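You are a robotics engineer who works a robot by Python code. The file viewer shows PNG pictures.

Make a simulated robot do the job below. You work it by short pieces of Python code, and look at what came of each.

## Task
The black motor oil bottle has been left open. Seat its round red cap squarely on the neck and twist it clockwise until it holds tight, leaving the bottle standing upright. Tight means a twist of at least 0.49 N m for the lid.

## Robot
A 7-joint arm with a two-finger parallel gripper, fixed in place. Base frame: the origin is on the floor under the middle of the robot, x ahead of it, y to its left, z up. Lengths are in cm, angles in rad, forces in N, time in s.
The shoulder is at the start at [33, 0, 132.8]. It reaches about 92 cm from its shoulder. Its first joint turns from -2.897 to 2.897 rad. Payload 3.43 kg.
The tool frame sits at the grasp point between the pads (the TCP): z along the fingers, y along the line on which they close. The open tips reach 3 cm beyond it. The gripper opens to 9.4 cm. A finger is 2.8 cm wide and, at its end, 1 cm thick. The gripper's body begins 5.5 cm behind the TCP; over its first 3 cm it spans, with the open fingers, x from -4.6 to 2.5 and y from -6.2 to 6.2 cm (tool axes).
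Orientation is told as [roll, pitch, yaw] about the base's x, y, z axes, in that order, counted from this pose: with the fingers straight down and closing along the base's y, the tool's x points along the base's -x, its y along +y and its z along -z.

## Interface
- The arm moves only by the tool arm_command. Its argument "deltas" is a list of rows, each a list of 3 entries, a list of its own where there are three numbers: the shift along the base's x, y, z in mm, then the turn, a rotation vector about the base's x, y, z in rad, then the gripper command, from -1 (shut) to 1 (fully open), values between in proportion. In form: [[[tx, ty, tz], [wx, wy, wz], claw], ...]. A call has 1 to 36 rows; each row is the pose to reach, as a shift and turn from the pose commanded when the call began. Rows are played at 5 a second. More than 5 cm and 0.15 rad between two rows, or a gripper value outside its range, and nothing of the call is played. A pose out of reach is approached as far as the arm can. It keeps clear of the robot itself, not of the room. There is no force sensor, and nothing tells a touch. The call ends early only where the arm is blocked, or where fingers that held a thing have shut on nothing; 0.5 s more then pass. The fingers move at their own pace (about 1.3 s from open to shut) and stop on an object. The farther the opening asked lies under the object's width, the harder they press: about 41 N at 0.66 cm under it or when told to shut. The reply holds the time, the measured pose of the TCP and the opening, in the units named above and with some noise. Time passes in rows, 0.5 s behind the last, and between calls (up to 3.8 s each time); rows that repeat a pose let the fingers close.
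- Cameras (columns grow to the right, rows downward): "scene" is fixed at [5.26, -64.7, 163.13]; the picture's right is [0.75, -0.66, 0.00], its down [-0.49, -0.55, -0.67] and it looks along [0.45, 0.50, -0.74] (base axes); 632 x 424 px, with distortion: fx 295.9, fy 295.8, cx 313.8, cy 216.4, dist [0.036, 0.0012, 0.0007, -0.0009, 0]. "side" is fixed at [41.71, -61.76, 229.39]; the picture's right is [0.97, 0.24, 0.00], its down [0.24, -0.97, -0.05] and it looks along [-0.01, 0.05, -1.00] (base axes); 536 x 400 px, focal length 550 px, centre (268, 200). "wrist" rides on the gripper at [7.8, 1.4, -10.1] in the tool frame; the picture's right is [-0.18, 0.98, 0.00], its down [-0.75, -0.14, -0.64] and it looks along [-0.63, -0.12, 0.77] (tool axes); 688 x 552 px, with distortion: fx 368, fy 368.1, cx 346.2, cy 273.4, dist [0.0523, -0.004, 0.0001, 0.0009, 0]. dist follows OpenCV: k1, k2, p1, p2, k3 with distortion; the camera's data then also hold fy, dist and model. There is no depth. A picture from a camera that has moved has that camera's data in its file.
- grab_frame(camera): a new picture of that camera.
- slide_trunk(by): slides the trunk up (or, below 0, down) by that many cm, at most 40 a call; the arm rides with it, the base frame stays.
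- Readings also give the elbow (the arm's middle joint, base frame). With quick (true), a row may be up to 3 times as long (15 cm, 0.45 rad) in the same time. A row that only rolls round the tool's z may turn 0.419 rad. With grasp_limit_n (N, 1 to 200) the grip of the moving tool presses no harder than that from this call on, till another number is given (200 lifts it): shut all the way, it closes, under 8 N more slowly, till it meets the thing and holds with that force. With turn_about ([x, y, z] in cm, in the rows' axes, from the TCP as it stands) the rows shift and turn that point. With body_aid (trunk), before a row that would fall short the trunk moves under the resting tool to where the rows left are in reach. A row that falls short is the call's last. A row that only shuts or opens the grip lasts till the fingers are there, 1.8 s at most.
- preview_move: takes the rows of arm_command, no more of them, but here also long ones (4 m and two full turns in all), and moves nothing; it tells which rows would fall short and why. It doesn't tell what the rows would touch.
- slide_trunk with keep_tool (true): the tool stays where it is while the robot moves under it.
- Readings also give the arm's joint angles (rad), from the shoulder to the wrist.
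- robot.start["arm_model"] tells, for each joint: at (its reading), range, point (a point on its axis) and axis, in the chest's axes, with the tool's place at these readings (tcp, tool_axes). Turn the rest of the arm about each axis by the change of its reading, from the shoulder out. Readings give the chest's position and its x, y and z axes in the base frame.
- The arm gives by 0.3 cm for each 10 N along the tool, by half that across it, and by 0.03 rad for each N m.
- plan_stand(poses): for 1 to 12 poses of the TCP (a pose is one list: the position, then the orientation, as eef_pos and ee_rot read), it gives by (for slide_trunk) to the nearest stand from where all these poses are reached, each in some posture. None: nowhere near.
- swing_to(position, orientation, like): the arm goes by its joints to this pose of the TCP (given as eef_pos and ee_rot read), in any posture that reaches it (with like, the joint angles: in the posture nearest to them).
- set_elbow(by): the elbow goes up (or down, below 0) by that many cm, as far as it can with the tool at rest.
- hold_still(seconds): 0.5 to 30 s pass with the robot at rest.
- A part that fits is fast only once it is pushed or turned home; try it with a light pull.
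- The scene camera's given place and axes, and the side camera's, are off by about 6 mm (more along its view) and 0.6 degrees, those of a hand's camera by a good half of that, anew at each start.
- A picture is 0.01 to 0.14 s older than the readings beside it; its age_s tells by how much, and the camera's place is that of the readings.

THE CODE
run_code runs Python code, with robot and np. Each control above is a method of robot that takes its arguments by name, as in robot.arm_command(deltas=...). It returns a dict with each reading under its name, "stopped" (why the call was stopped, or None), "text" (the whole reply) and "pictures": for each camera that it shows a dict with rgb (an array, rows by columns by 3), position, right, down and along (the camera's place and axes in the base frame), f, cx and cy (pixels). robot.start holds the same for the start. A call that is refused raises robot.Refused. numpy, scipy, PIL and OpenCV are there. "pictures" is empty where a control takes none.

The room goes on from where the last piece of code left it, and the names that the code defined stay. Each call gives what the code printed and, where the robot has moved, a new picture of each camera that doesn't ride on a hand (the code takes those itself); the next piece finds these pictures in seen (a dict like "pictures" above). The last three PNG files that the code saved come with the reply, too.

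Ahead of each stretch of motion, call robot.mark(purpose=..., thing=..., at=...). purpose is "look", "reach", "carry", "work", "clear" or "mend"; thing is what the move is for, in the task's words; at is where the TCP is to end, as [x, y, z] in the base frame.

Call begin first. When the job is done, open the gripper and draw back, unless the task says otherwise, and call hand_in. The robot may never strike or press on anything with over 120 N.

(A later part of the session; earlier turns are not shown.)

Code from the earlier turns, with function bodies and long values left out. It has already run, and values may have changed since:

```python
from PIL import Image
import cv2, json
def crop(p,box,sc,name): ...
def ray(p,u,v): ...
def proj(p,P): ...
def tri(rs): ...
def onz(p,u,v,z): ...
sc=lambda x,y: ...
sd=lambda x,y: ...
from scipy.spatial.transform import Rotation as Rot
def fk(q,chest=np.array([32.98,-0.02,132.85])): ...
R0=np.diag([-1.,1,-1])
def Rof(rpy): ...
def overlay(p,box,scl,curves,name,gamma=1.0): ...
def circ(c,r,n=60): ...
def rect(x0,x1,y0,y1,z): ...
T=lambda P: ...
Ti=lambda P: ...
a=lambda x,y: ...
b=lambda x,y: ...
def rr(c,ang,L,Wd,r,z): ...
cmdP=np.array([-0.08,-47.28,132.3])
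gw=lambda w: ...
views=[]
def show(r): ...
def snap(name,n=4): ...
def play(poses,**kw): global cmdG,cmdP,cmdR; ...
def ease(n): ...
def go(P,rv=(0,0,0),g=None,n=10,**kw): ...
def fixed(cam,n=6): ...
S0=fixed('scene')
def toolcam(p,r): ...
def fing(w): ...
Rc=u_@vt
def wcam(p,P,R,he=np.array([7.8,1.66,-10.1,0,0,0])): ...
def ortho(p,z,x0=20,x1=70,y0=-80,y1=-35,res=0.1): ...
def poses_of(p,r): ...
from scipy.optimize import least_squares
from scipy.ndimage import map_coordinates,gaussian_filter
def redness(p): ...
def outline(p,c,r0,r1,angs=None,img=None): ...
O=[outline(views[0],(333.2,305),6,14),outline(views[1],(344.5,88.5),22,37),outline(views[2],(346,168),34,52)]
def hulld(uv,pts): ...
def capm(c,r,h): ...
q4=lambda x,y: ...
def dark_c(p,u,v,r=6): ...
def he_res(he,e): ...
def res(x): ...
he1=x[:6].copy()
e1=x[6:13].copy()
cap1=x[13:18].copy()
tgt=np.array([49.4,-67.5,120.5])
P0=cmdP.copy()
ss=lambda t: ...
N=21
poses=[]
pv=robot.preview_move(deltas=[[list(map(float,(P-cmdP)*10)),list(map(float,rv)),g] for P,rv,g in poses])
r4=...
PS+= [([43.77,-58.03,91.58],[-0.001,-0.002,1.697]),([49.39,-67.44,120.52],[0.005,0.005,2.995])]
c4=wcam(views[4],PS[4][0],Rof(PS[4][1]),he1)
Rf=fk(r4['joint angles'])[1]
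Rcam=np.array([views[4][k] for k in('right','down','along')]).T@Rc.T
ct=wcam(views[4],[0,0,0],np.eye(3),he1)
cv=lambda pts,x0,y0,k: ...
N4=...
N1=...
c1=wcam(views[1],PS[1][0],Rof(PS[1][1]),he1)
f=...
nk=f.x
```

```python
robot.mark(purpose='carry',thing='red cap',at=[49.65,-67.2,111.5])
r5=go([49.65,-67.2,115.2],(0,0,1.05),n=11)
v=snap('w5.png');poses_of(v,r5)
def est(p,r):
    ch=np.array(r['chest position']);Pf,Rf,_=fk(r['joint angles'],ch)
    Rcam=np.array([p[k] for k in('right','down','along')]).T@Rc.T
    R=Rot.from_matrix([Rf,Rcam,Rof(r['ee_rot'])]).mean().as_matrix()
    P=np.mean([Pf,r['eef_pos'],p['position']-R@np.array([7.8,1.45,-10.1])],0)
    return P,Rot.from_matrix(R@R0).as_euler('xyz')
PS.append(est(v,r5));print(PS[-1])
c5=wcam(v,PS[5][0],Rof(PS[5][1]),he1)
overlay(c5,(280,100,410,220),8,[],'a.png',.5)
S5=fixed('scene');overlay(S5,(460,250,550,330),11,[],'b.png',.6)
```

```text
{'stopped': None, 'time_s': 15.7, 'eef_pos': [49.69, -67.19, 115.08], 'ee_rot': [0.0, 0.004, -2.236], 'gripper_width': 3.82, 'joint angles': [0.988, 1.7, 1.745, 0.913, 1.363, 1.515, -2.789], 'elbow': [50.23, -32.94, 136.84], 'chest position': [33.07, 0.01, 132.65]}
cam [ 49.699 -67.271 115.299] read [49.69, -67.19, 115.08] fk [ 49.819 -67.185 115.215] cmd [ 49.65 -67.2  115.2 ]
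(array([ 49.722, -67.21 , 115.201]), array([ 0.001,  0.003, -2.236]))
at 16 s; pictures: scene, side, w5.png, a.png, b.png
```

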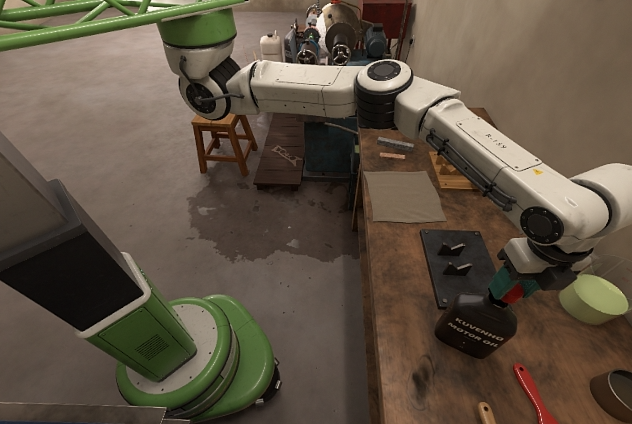

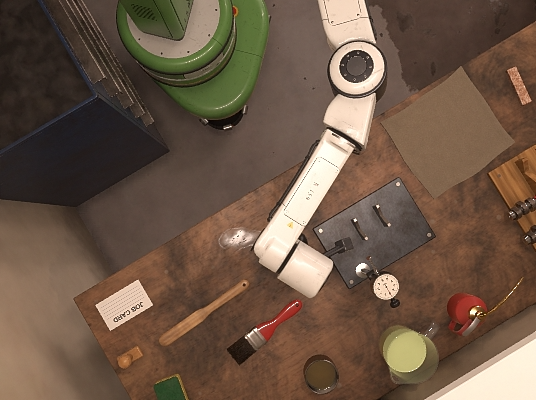

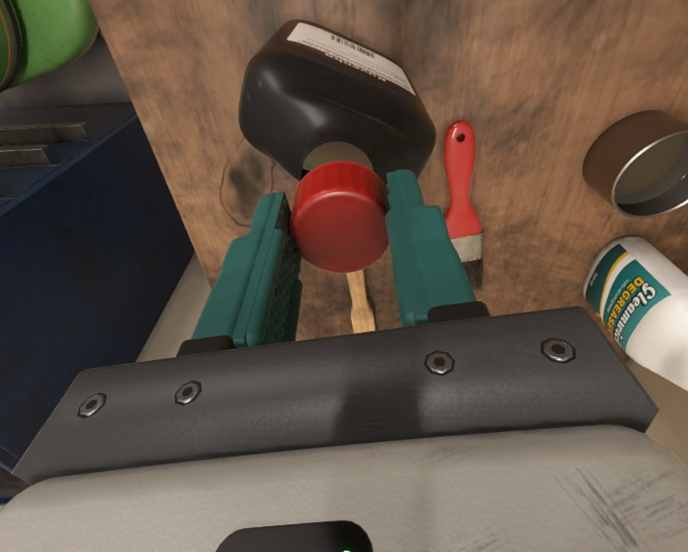

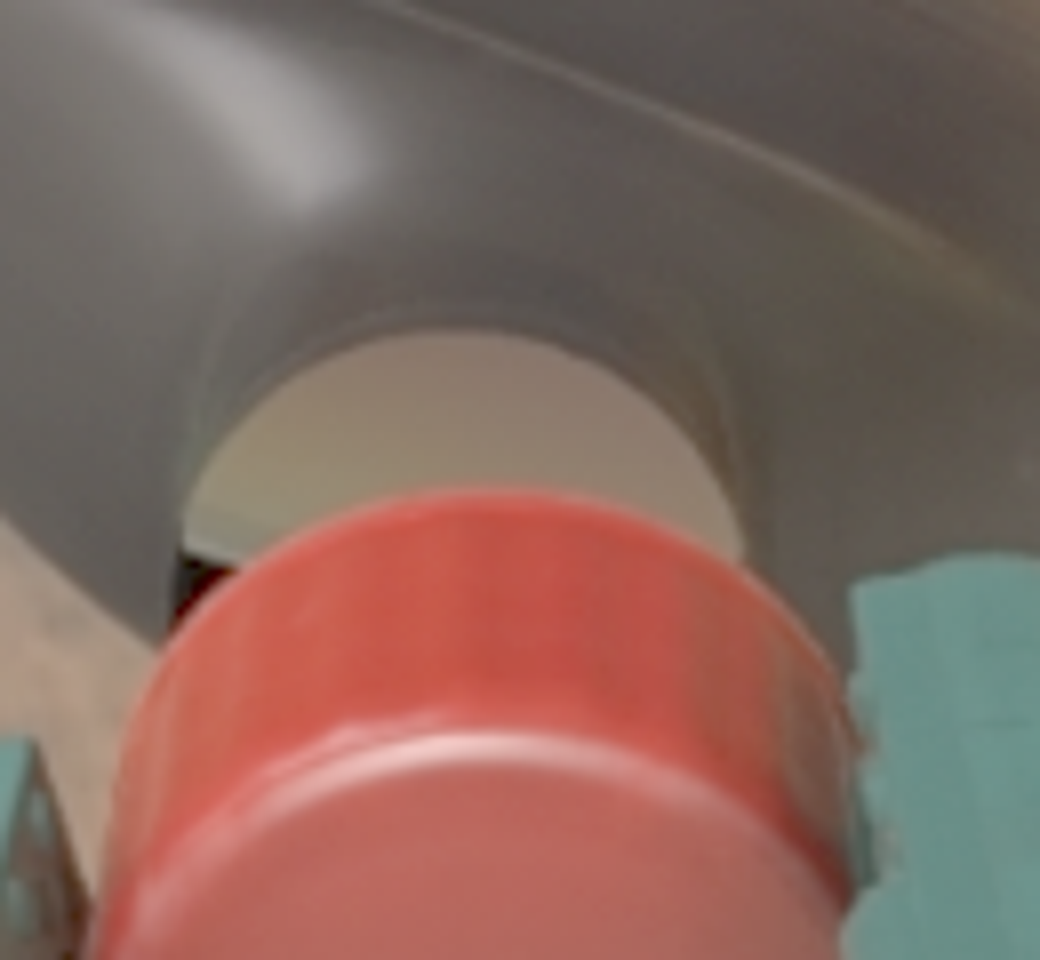

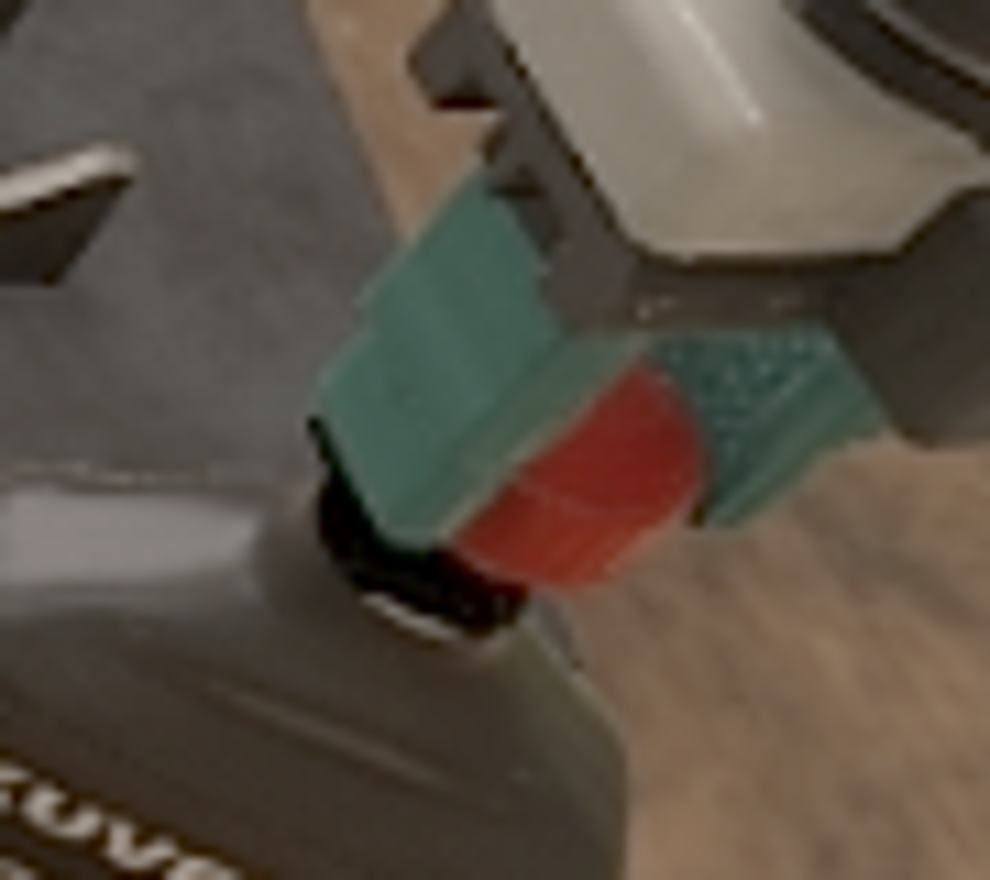

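```python
N5=cv([(173,610),(179,555),(192,505),(225,450),(280,390),(350,347),(420,329),(490,329),(560,346),(630,388),(690,450),(728,505),(745,555)],280,100,8)
CH=cv([(490,82),(400,90),(330,110),(260,147),(205,195),(158,265),(125,350),(100,500),(86,620),(105,750),(150,830),(220,905),(330,965),(480,993),(620,975),(740,925),(805,862),(868,765),(600,95),(690,130),(770,195),(835,285)],280,150,8)
# bench texture matches on rectified pictures
PS[4]=est(views[4],r4)
C=[wcam(views[i],PS[i][0],Rof(PS[i][1]),he1) for i in range(6)]
ext=dict(x0=5,x1=70,y0=-100,y1=-40,res=0.1)
OR=[ortho(c,88.03,**ext) for c in C]
def hp(a):
    g=np.log(a.astype(float).mean(2)+5);return (gaussian_filter(g,1.2)-gaussian_filter(g,8)).astype(np.float32)
def wood(a):
    a=a.astype(float);return (a[...,0]>a[...,2]*1.15)&(a[...,0]<a[...,1]*1.7)&(a[...,0]>55)&(a[...,0]>a[...,1]*1.05)
H=[hp(o) for o in OR];M=[wood(o) for o in OR]
MT=[];hw=22;sr=12
for i,j in[(4,5),(0,4),(0,5),(1,4),(0,1),(1,2),(2,4),(2,5),(1,5)]:
    n=0
    for y in range(40,560,25):
        for x_ in range(40,610,25):
            if M[i][y-hw:y+hw+1,x_-hw:x_+hw+1].mean()<.98 or M[j][y-hw-6:y+hw+7,x_-hw-6:x_+hw+7].mean()<.98:continue
            cc=cv2.matchTemplate(H[j][y-hw-sr:y+hw+sr+1,x_-hw-sr:x_+hw+sr+1],H[i][y-hw:y+hw+1,x_-hw:x_+hw+1],cv2.TM_CCOEFF_NORMED)
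            _,mx,_,(a_,b_)=cv2.minMaxLoc(cc)
            if mx<.75 or not(0<a_<2*sr and 0<b_<2*sr):continue
            dx=a_-sr+.5*(cc[b_,a_-1]-cc[b_,a_+1])/(cc[b_,a_-1]-2*mx+cc[b_,a_+1]);dy=b_-sr+.5*(cc[b_-1,a_]-cc[b_+1,a_])/(cc[b_-1,a_]-2*mx+cc[b_+1,a_])
            MT.append((i,j,proj(C[i],[5+x_*.1,-40-y*.1,88.03])[0],proj(C[j],[5+(x_+dx)*.1,-40-(y+dy)*.1,88.03])[0]));n+=1
    print(i,j,n)
def res2(x,parts=False):
    he=x[:6];e=x[6:13];cp=x[13:18];nk=x[18:22];ch=x[22:25];zb=x[25];dp=x[26:].reshape(6,6)
    Cs=[wcam(views[i],np.array(PS[i][0])+dp[i,:3],Rof(np.array(PS[i][1])+dp[i,3:]),he) for i in range(6)]
    out=[he_res(he,e),(dp/[.06,.06,.06,.001,.001,.001]).ravel()]
    out+=[hulld(proj(Cs[i],capm(cp[:3],cp[3],cp[4])),O[i])/1.5 for i in range(3)]
    out+=[hulld(proj(Cs[i],circ(nk[:3],nk[3],120)),Np)/w for i,Np,w in((1,N1,1.5),(4,N4,.5),(5,N5,.5))]
    out.append(hulld(proj(wcam(views[4],[0,0,0],np.eye(3),he),capm([ch[0],ch[1],-ch[2]],cp[3],cp[4])*[1,1,-1]),CH)/.5)
    out.append((Rof(np.array(PS[3][1])+dp[3,3:])@ch+PS[3][0]+dp[3,:3]-cp[:3])/[.1,.05,.03])
    out.append([(cp[2]-cp[4]-zb)/.05,ch[1]/.03])
    out.append(np.concatenate([(onz(Cs[i],*a_,zb)-onz(Cs[j],*b_,zb))[:2]/.08 for i,j,a_,b_ in MT]))
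    return out if parts else np.concatenate(out)
x0=np.r_[he1,e1,cap1,nk,0,0,1.34,88.03,np.zeros(36)]
f=least_squares(res2,x0,loss='soft_l1',x_scale='jac');x=f.x;sg=np.sqrt(np.diag(np.linalg.inv(f.jac.T@f.jac)))
print('he',x[:3],x[3:6]*1000,'e',x[6:13]);print('cap',x[13:18],'neck',x[18:22],sg[18:22],'in hand',x[22:25],sg[22:25],'bench',x[25]);print(x[26:].reshape(6,6)*[1,1,1,1e3,1e3,1e3])
print([round(float(np.sqrt(np.mean(np.square(o)))),2) for o in res2(x,True)])
X2=x.copy()
```

```text
4 5 5
0 4 20
0 5 6
1 4 12
0 1 10
1 2 2
2 4 1
2 5 0
1 5 1
he [ 7.516  1.607 -9.98 ] [-2.814  0.203  3.43 ] e [-0.05   0.069 -0.004  2.439 -6.335  3.929  2.157]
cap [ 43.78  -58.075  90.421   1.866   2.4  ] neck [ 49.586 -67.062 108.911   1.699] [0.044 0.038 0.092 0.009] in hand [0.153 0.02  1.111] [0.052 0.017 0.101] bench 88.01865452085846
[[ 0.001 -0.009 -0.017  0.341  0.166 -0.417]
 [-0.049 -0.035 -0.011  0.106 -0.203  0.094]
 [ 0.005  0.001  0.071 -0.011  0.062  0.122]
 [ 0.002  0.067 -0.039 -0.003 -0.015  0.   ]
 [ 0.041  0.006  0.015 -0.174  0.654  3.113]
 [-0.004 -0.012  0.    -0.139 -0.492 -3.581]]
[0.46, 0.89, 0.3, 0.78, 1.04, 0.22, 0.57, 0.77, 1.03, 0.49, 0.46, 0.91]
at 16 s; pictures: none, as the robot has not moved
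```

```python
he2=X2[:6].copy()
robot.mark(purpose='carry',thing='red cap',at=[49.5,-67.13,111.7])
tgt=np.array([49.49,-67.13,111.7]);P0=cmdP.copy()
r6=play([(np.r_[P0[:2]+(tgt-P0)[:2]*min(1,e*2.5),P0[2]+(tgt[2]-P0[2])*e],np.zeros(3),-1) for e in ease(8)])
v=snap('w6.png');poses_of(v,r6);PS.append(est(v,r6));print(PS[-1])
S6=fixed('scene');overlay(S6,(430,250,550,370),8,[],'b.png',.6)
overlay(v,(230,20,460,290),4,[],'a.png',.6)
```

```text
{'stopped': None, 'time_s': 17.5, 'eef_pos': [49.53, -67.06, 112.22], 'ee_rot': [0.0, -0.003, -2.237], 'gripper_width': 3.82, 'joint angles': [0.981, 1.662, 1.763, 0.937, 1.382, 1.47, -2.803], 'elbow': [50.37, -32.67, 135.47], 'chest position': [33.05, 0.06, 132.66]}
cam [ 49.41  -67.191 112.473] read [49.53, -67.06, 112.22] fk [ 49.549 -67.075 112.28 ] cmd [ 49.49 -67.13 111.7 ]
(array([ 49.484, -67.095, 112.322]), array([ 0.   , -0.002, -2.238]))
at 18 s; pictures: scene, side, w6.png, b.png, a.png
```

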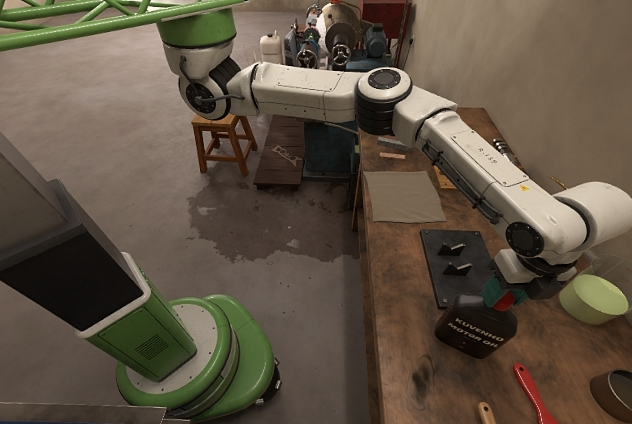

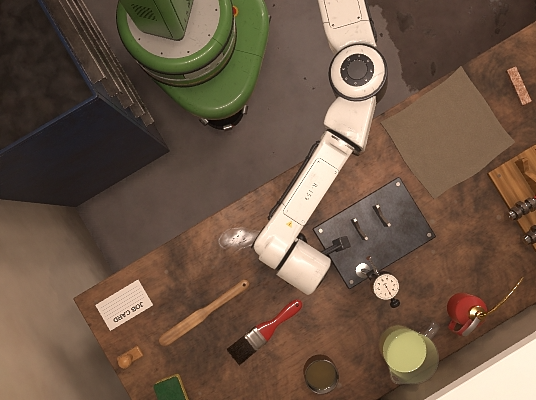

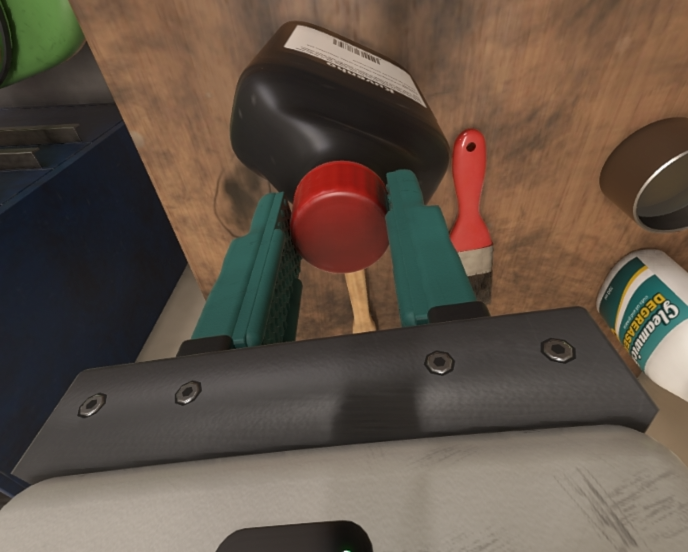

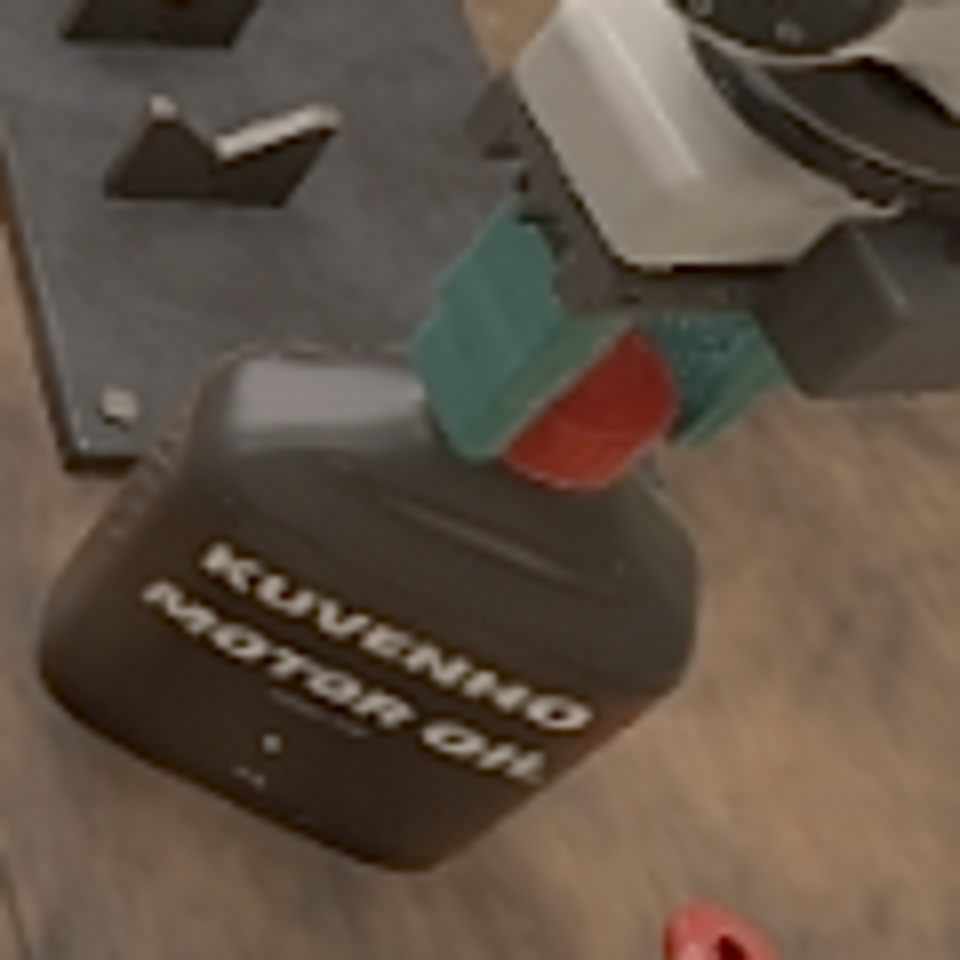

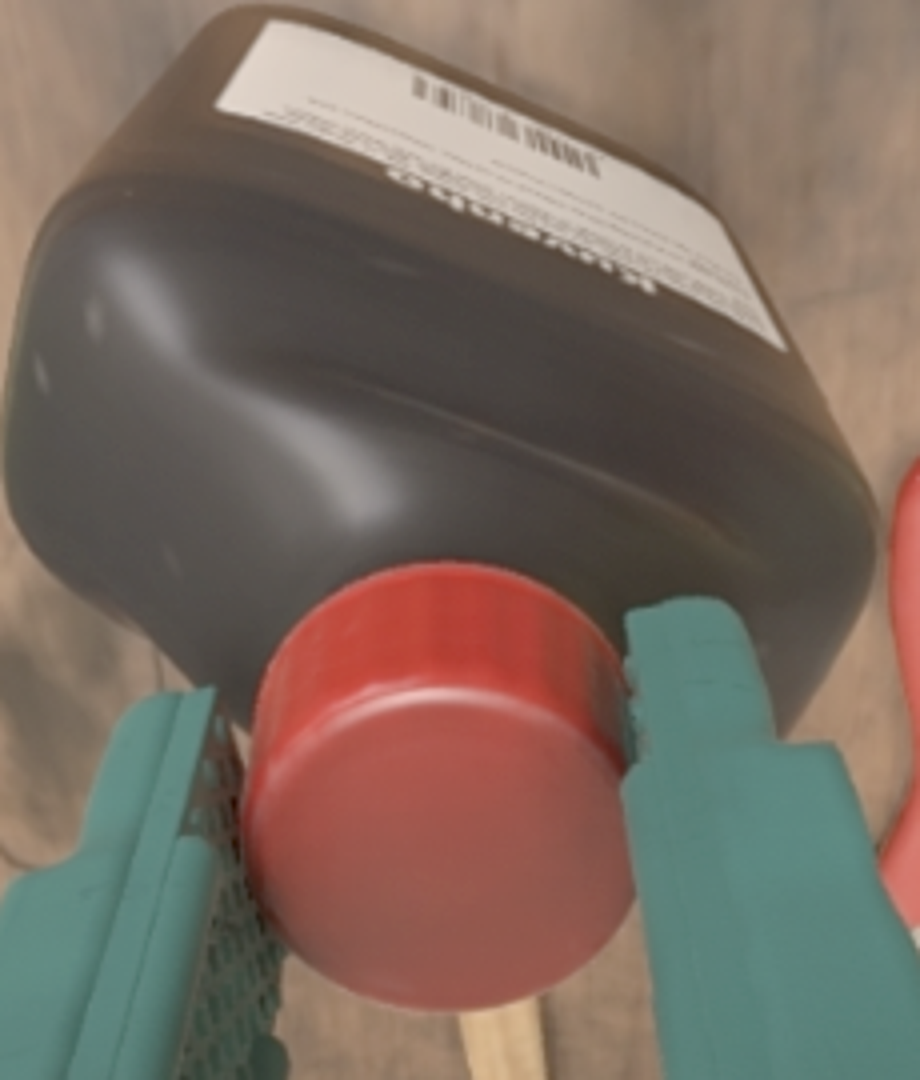

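```python
def gray(p):return p['rgb'].astype(np.float32).mean(2)
def shift(pa,pb,u,v,hw=6,sr=8):
    A=cv2.resize(gray(pa)[v-hw:v+hw+1,u-hw:u+hw+1],None,fx=8,fy=8,interpolation=cv2.INTER_CUBIC)
    B=cv2.resize(gray(pb)[v-hw-sr:v+hw+sr+1,u-hw-sr:u+hw+sr+1],None,fx=8,fy=8,interpolation=cv2.INTER_CUBIC)
    _,mx,_,l=cv2.minMaxLoc(cv2.matchTemplate(B,A,cv2.TM_CCOEFF_NORMED));return np.array(l)/8-sr,mx
LP=[(456,324),(472,331),(495,341)]
def bottle(Sn):
    A=[];B=[];q=[]
    for u,v_ in LP:
        d,mx=shift(S0,Sn,u,v_);A.append(onz(S0,u,v_,98.5)[:2]);B.append(onz(S0,u+d[0],v_+d[1],98.5)[:2]);q.append(mx)
    A=np.array(A)@[1,1j];B=np.array(B)@[1,1j]
    w=np.sum((B-B.mean())*np.conj(A-A.mean()));w/=abs(w);c=49.7-67.95j
    dc=B.mean()+w*(c-A.mean())-c
    return round(float(np.degrees(np.angle(w))),2),np.round([dc.real,dc.imag],2),round(min(q),2)
print(bottle(S5),bottle(S6))
# rim in the first scene picture against the cap's edge now
g0=-gray(S0)
rim=outline(S0,(498,299.3),5,13,img=g0)
fr=least_squares(lambda x:hulld(proj(S0,circ([x[0],x[1],109.3],x[2])),rim),[49.9,-68,1.7],loss='soft_l1',f_scale=.3);print('rim',fr.x)
cc=np.r_[fr.x[:2],109.3]
overlay(S6,(475,270,535,320),16,[circ(cc-[0,0,.1],1.88),circ(cc+[0,0,2.1],1.85)],'a.png',.6)
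overlay(S0,(475,270,535,320),16,[circ(cc,1.7)],'b.png',.6)
print('cap in hand',shift(views[5],views[6],342,166,8,4),shift(views[5],views[6],342,196,8,4))
```

```text
(-0.0, array([0., 0.]), 0.99) (-0.18, array([-0.06, -0.05]), 0.96)
rim [ 50.114 -67.932   1.699]
cap in hand (array([-0.75,  1.  ]), 0.3917393386363983) (array([0.125, 0.5  ]), 0.9968945384025574)
at 18 s; pictures: a.png, b.png
```

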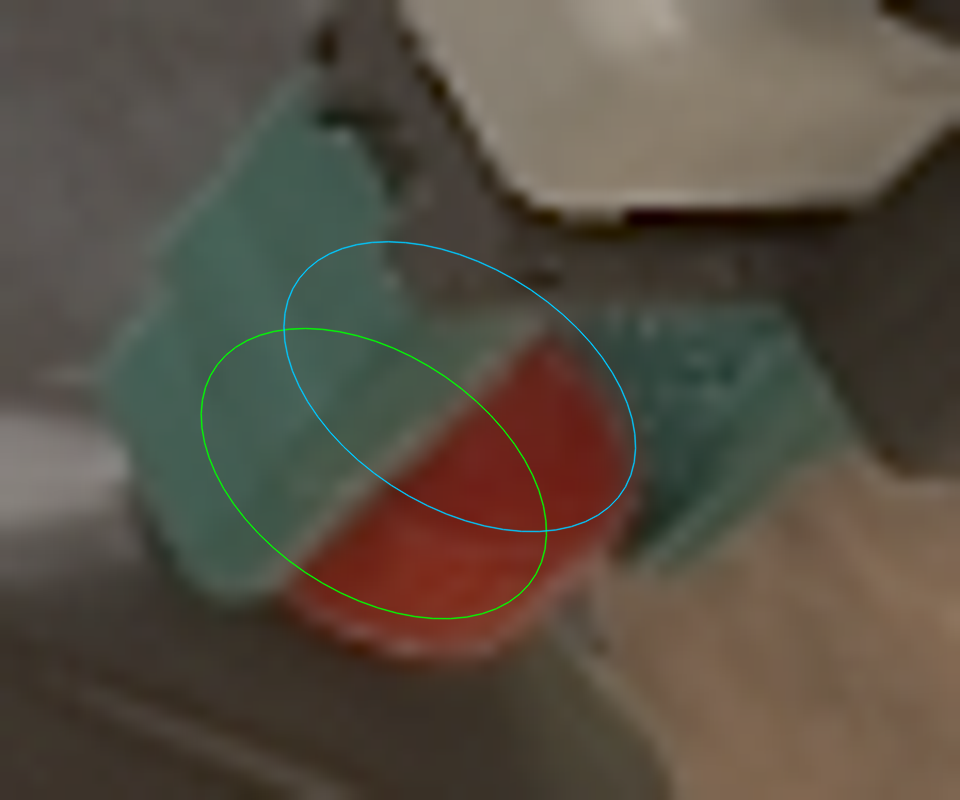

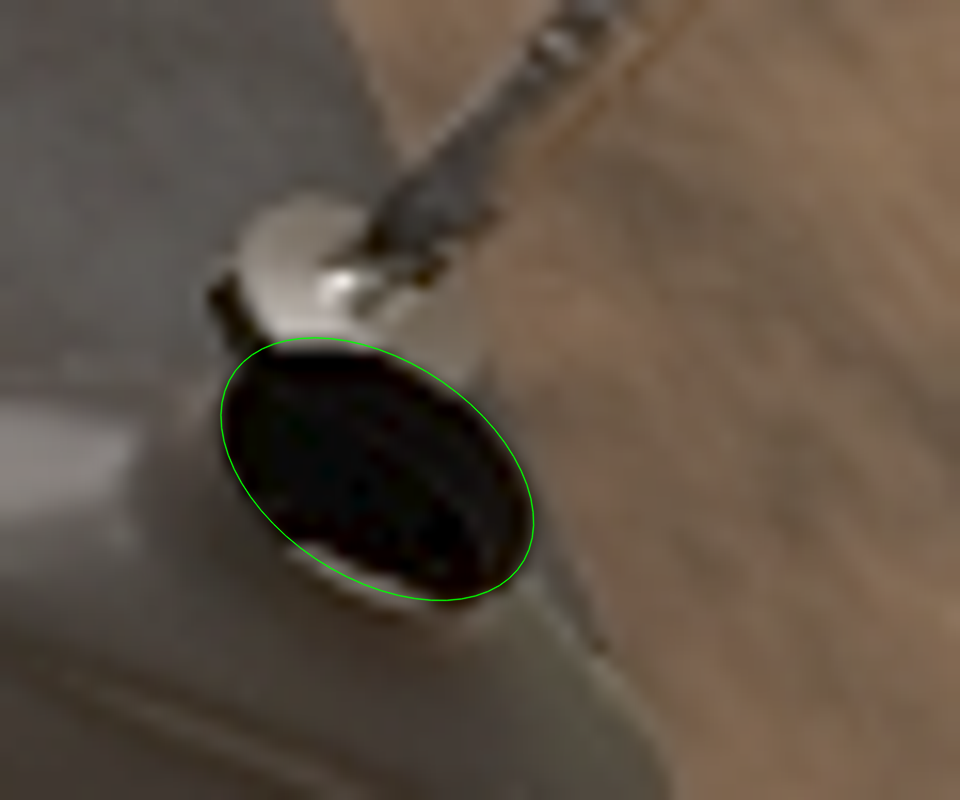

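```python
def big(p,box,k,gamma=.6,gain=1):
    a=(255*np.clip(p['rgb']/255.*gain,0,1)**gamma).astype(np.uint8);im=Image.fromarray(a).crop(box);return np.array(im.resize((im.width*k,im.height*k),Image.BICUBIC))
# rectify on to a vertical plane through the neck, facing the scene camera
n0=np.array([50.1,-67.95,109.3]);d=n0-S0['position'];d[2]=0;d/=np.linalg.norm(d);lat=np.array([d[1],-d[0],0])
def rect_v(p,gamma=.6,gain=1.6):
    A,B=np.meshgrid(np.arange(-4,4,.0133),np.arange(7,-5,-.0133))
    P=n0+A.reshape(-1,1)*lat+B.reshape(-1,1)*[0,0,1]
    uv=proj(p,P).astype(np.float32);im=cv2.remap(p['rgb'],uv[:,0].reshape(A.shape),uv[:,1].reshape(A.shape),cv2.INTER_CUBIC)
    im=(255*np.clip(im/255.*gain,0,1)**gamma).astype(np.uint8)
    for a_,c_ in((-1.9,(0,255,255)),(1.9,(0,255,255)),(-1.7,(0,255,0)),(1.7,(0,255,0)),(0,(255,255,0))):
        im[::4,int((a_+4)/.0133)]=c_
    return im
Image.fromarray(np.hstack([rect_v(S0),rect_v(S6)])).save('a.png')
Image.fromarray(np.hstack([rect_v(S5),rect_v(S6)])).save('b.png')
print(lat)
```

```text
[-0.072 -0.997  0.   ]
at 18 s; pictures: a.png, b.png
```

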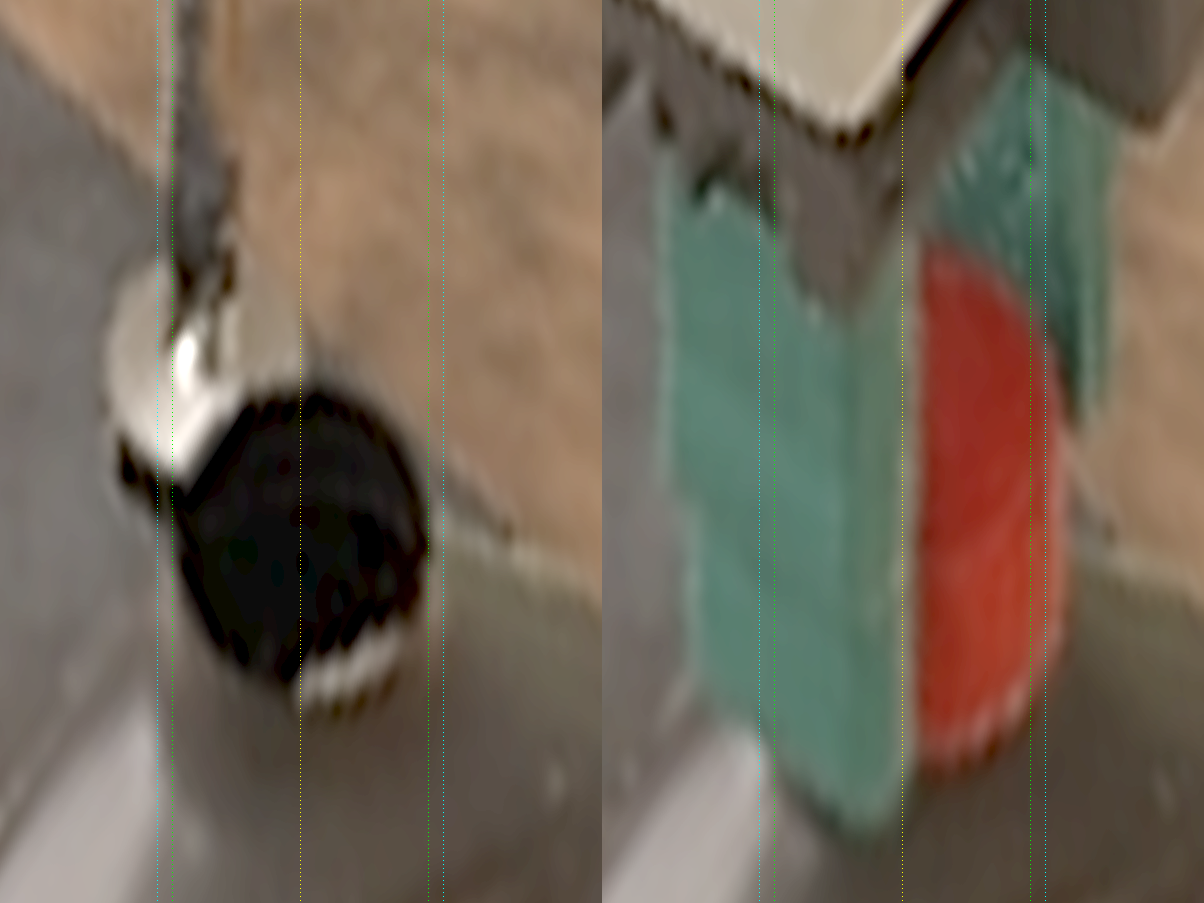

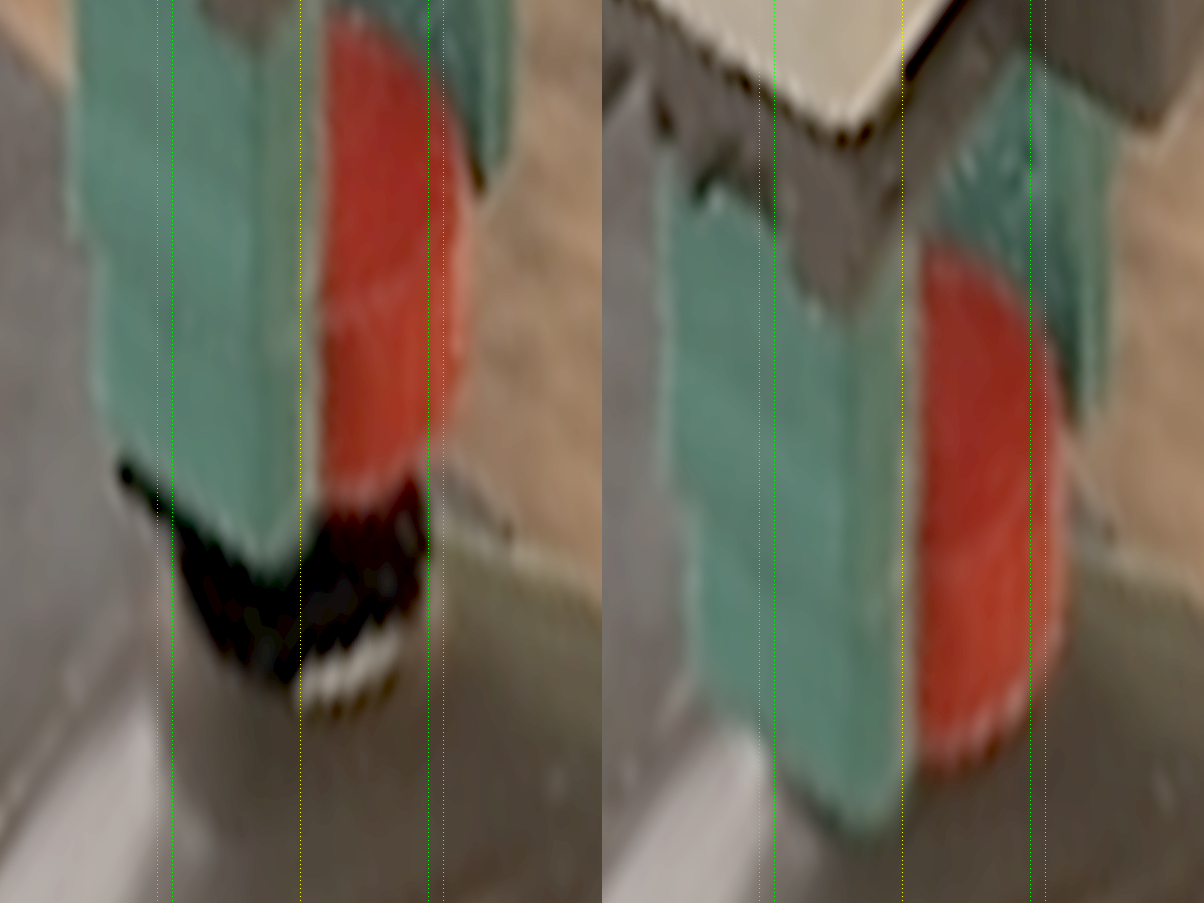

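```python
yawc=4.05;nc=np.array([49.58,-67.06]);ecc=0.07
def tcp_at(yaw,z):return np.r_[nc+ecc*np.array([np.cos(yaw),np.sin(yaw)]),z]
LOG=[]
def turn(a,z,n,tag):
    global yawc
    z0=cmdP[2]
    r=play([(tcp_at(yawc-a*k/n,z0+(z-z0)*min(1,k/min(n,3))),np.array([0,0,-a*k/n]),-1) for k in range(1,n+1)])
    yawc-=a
    v=snap(f'w{tag}.png');P,e=est(v,r);PS.append((P,e));Sn=fixed('scene')
    lag=(e[2]-yawc+np.pi)%(2*np.pi)-np.pi;b_=bottle(Sn)
    print('turned',round(4.05-yawc,2),'P',P,'dP',P-cmdP,'tilt',e[:2],'lag',round(lag,4),'bottle',b_)
    LOG.append((r,Sn,v));return r,lag,b_
robot.mark(purpose='work',thing='red cap',at=[49.58,-67.06,112.0])
r,lag,b_=turn(0.56,111.8,4,7)
if abs(b_[0])<2 and not r['stopped'] and lag<0.015:
    r,lag,b_=turn(2.6,111.75,18,8)
overlay(LOG[-1][1],(430,250,550,370),8,[],'b.png',.6)
```

```text
{'stopped': None, 'time_s': 18.7, 'eef_pos': [49.8, -66.99, 112.3], 'ee_rot': [-0.005, -0.009, -2.793], 'gripper_width': 3.82, 'joint angles': [0.974, 1.649, 1.735, 0.939, 1.403, 1.484, -2.246], 'elbow': [50.65, -32.77, 135.22], 'chest position': [33.06, 0.04, 132.66]}
turned 0.56 P [ 49.681 -67.015 112.252] dP [0.167 0.069 0.452] tilt [-0.004 -0.008] lag -0.0011 bottle (0.01, array([-0.03, -0.01]), 0.99)
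{'stopped': None, 'time_s': 23.0, 'eef_pos': [49.58, -67.06, 112.06], 'ee_rot': [-0.006, 0.0, 0.89], 'gripper_width': 3.82, 'joint angles': [0.965, 1.613, 1.665, 0.953, 1.487, 1.517, 0.337], 'elbow': [51.18, -32.46, 134.1], 'chest position': [33.04, 0.04, 132.66]}
turned 3.16 P [ 49.627 -67.052 112.122] dP [ 0.003 -0.047  0.372] tilt [-0.005 -0.001] lag 0.0009 bottle (-1.63, array([-0.04, -0.01]), 0.95)
at 23 s; pictures: scene, side, w7.png, w8.png, b.png
```

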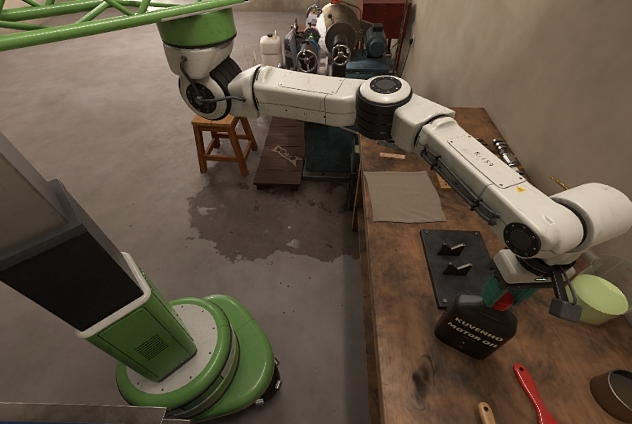

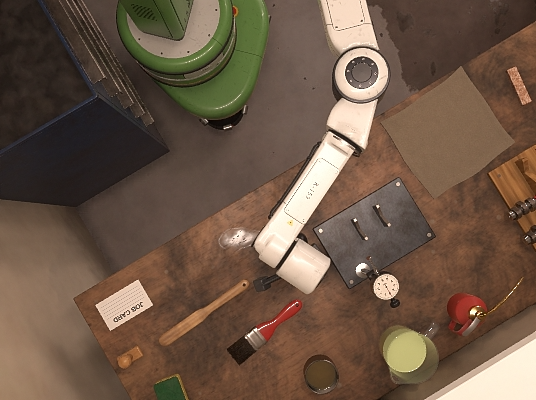

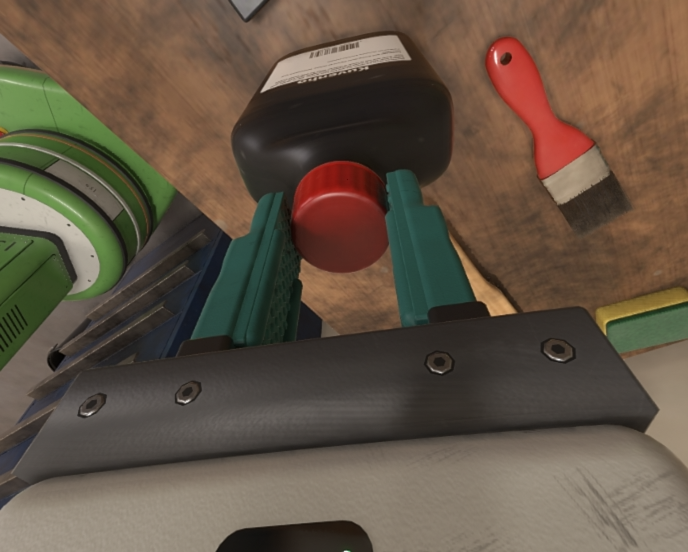

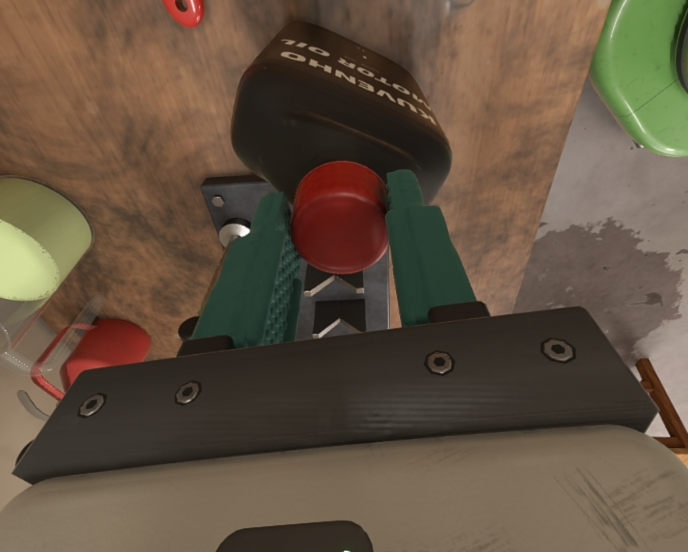

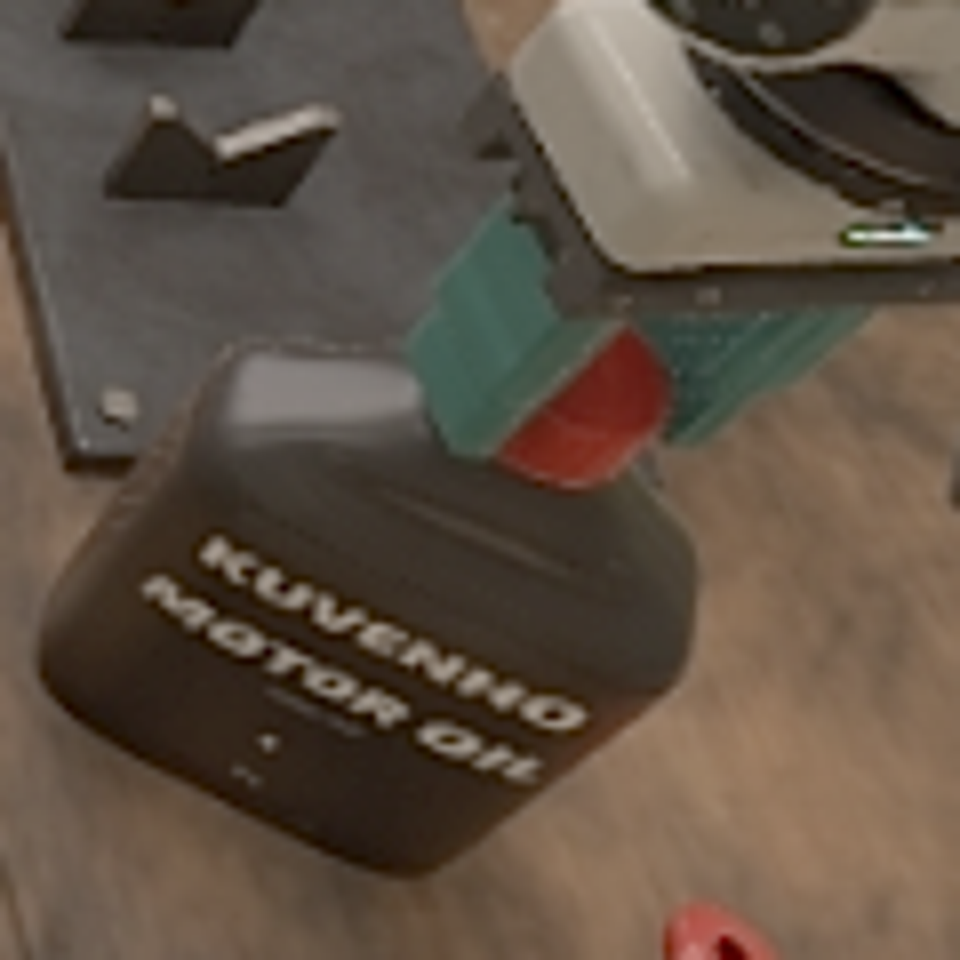

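```python
nc=np.array([49.61,-67.06])
robot.mark(purpose='work',thing='red cap',at=[49.6,-67.06,111.9])
for k,(a_,z_,n_) in enumerate([(1.15,111.25,8),(0.56,111.15,4),(0.42,111.1,3),(0.36,111.1,3)]):
    r,lag,b_=turn(a_,z_,n_,9+k)
    if r['stopped'] or lag>0.008 or abs(b_[0])>5:break
overlay(LOG[-1][1],(430,250,550,370),8,[],'b.png',.6)
```

```text
{'stopped': None, 'time_s': 25.0, 'eef_pos': [49.55, -67.07, 112.02], 'ee_rot': [-0.006, -0.003, -0.26], 'gripper_width': 3.82, 'joint angles': [0.963, 1.6, 1.644, 0.953, 1.506, 1.524, 1.487], 'elbow': [51.22, -32.67, 133.71], 'chest position': [33.02, 0.06, 132.67]}
turned 4.31 P [ 49.604 -67.075 111.973] dP [-0.074  0.003  0.723] tilt [-0.005 -0.002] lag 0.0005 bottle (-2.68, array([-0.01, -0.  ]), 0.95)
{'stopped': None, 'time_s': 26.4, 'eef_pos': [49.74, -67.19, 111.97], 'ee_rot': [-0.007, -0.006, -0.81], 'gripper_width': 3.82, 'joint angles': [0.965, 1.597, 1.634, 0.946, 1.513, 1.525, 2.046], 'elbow': [51.1, -32.47, 133.32], 'chest position': [33.04, 0.05, 132.67]}
turned 4.87 P [ 49.725 -67.193 111.983] dP [ 0.067 -0.082  0.833] tilt [-0.008 -0.005] lag 0.0081 bottle (-24.22, array([ 0.26, -0.41]), 0.48)
at 26 s; pictures: scene, side, w9.png, w10.png, b.png
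```

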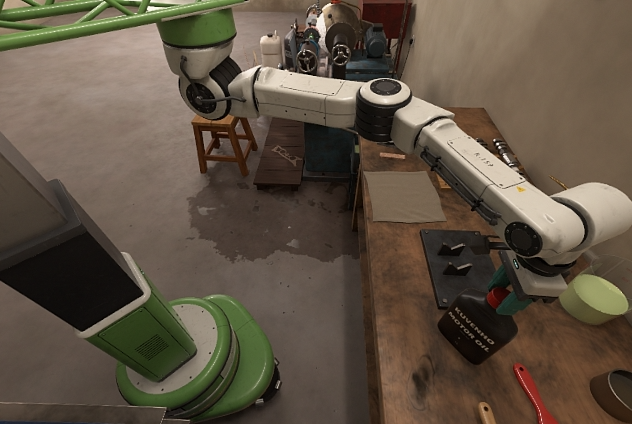

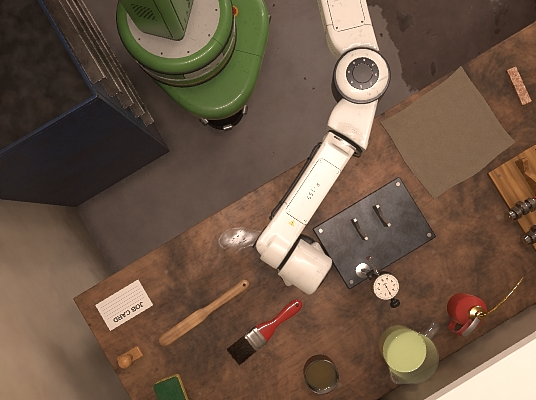

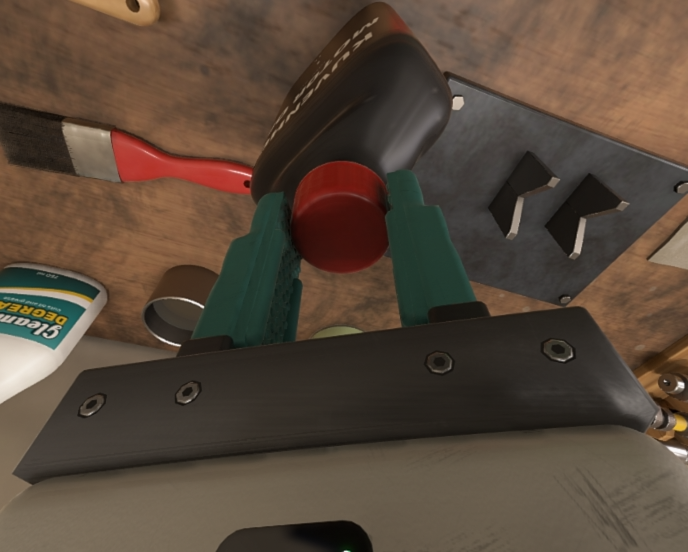

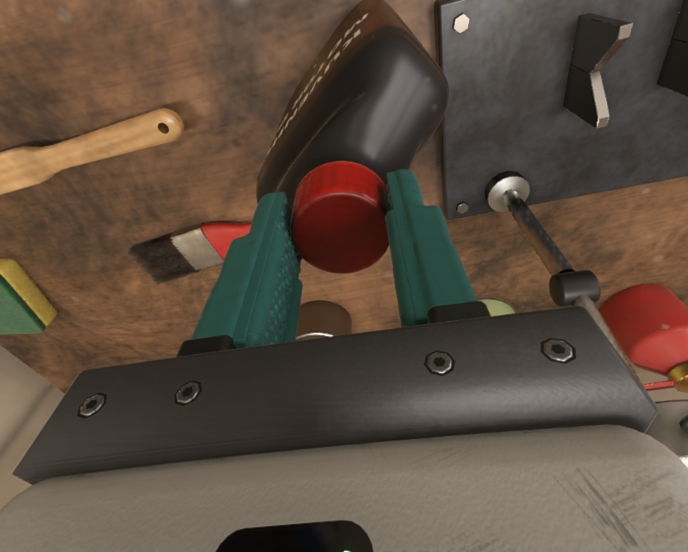

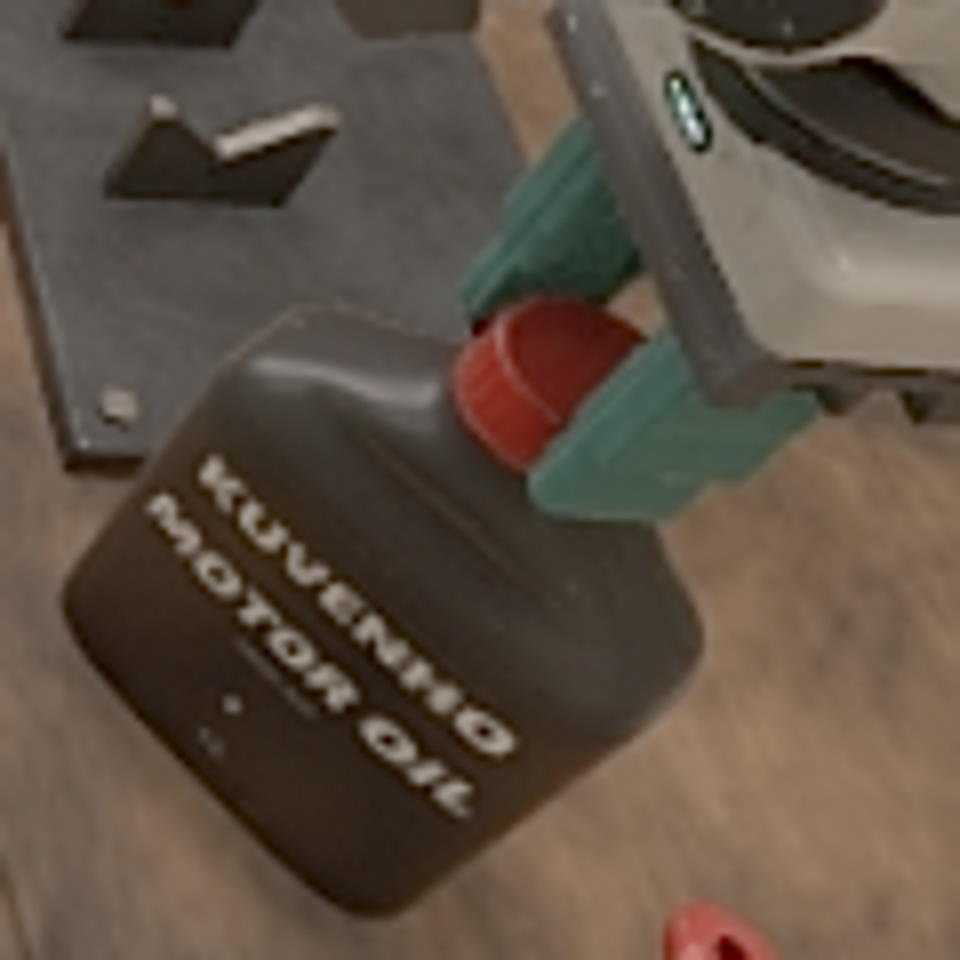

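```python
def raysof(uv):
    ct=wcam(views[0],[0,0,0],np.eye(3),he2);return ct,np.array([ray(ct,*q)[1] for q in uv])
def track(pa,pb,mask,n=200,win=21):
    A=cv2.cvtColor(pa['rgb'],cv2.COLOR_RGB2GRAY);B=cv2.cvtColor(pb['rgb'],cv2.COLOR_RGB2GRAY)
    p0=cv2.goodFeaturesToTrack(A,n,0.01,5,mask=mask)
    p1,st,_=cv2.calcOpticalFlowPyrLK(A,B,p0,None,winSize=(win,win),maxLevel=3)
    pb_,st2,_=cv2.calcOpticalFlowPyrLK(B,A,p1,None,winSize=(win,win),maxLevel=3)
    ok=(st[:,0]==1)&(np.linalg.norm(pb_-p0,axis=2)[:,0]<.3);return p0[ok,0],p1[ok,0]
def rel(pa,pb,mask,zt,win=21):
    a_,b_=track(pa,pb,mask,win=win);ct=wcam(views[0],[0,0,0],np.eye(3),he2)
    A=np.array([onz(ct,*q,zt)[:2] for q in a_])@[1,1j];B=np.array([onz(ct,*q,zt)[:2] for q in b_])@[1,1j]
    f=least_squares(lambda x:(lambda d:np.r_[d.real,d.imag])(A*np.exp(1j*x[0])+x[1]+1j*x[2]-B),[0,0,0],loss='cauchy',f_scale=.03)
    return np.round(f.x,4).tolist(),len(A)
mB=np.zeros((552,688),np.uint8);mB[5:300,5:200]=255;mB[5:170,460:680]=255
v10=views[10];vn=snap('c.png')
print('hand vs bench since w10',rel(v10,vn,mB,24))
print('label',shift(v10,vn,335,38,12,6),shift(v10,vn,290,110,12,6))
Image.fromarray(np.hstack([big(views[9],(240,0,460,280),3),big(views[10],(240,0,460,280),3)])).save('a.png')
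Image.fromarray(np.hstack([big(views[i],(290,155,395,275),4,.6,1.5) for i in (8,9,10)])).save('b.png')
for i in range(5,11):
    m=redness(views[i])[:,337:347].mean(1);g=np.gradient(gaussian_filter(m,1));
    def pk(g,a,b):
        i=a+np.argmax(g[a:b]);return round(i+.5*(g[i-1]-g[i+1])/(g[i-1]-2*g[i]+g[i+1]),2)
    print(i,pk(g,150,172),pk(-g,262,282))
for r_,_,_ in LOG: print(Rot.from_matrix(fk(r_['joint angles'])[1]@R0).as_euler('xyz').round(4).tolist(),r_['ee_rot'])
print(LOG[-1][0]['text'])
```

```text
hand vs bench since w10 ([0.0, -0.0001, -0.0008], 162)
label (array([0., 0.]), 0.9983550906181335) (array([0., 0.]), 0.9991788268089294)
5 160.9 272.0
6 159.01 272.03
7 159.17 272.14
8 161.46 274.71
9 159.3 272.3
10 160.21 272.17
[-0.0035, -0.0065, -2.7946] [-0.005, -0.009, -2.793]
[-0.0055, -0.0002, 0.8906] [-0.006, 0.0, 0.89]
[-0.0043, -0.0011, -0.259] [-0.006, -0.003, -0.26]
[-0.0087, -0.0049, -0.8135] [-0.007, -0.006, -0.81]
time_s: 26.4
eef_pos: [49.74, -67.19, 111.97]
ee_rot: [-0.007, -0.006, -0.81]
gripper_width: 3.82
joint angles: [0.965, 1.597, 1.634, 0.946, 1.513, 1.525, 2.046]
elbow: [51.1, -32.47, 133.32]
joints allow a turn about the tool's z of: [0.873, -5.061]
trunk travel left (down, up): [-52.3, 8.7]
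chest position: [33.04, 0.05, 132.67]
chest axes: [[1.0, -0.0001, 0.0001], [0.0001, 1.0, -0.0002], [-0.0001, 0.0002, 1.0]]
at 26 s; pictures: c.png, a.png, b.png
```

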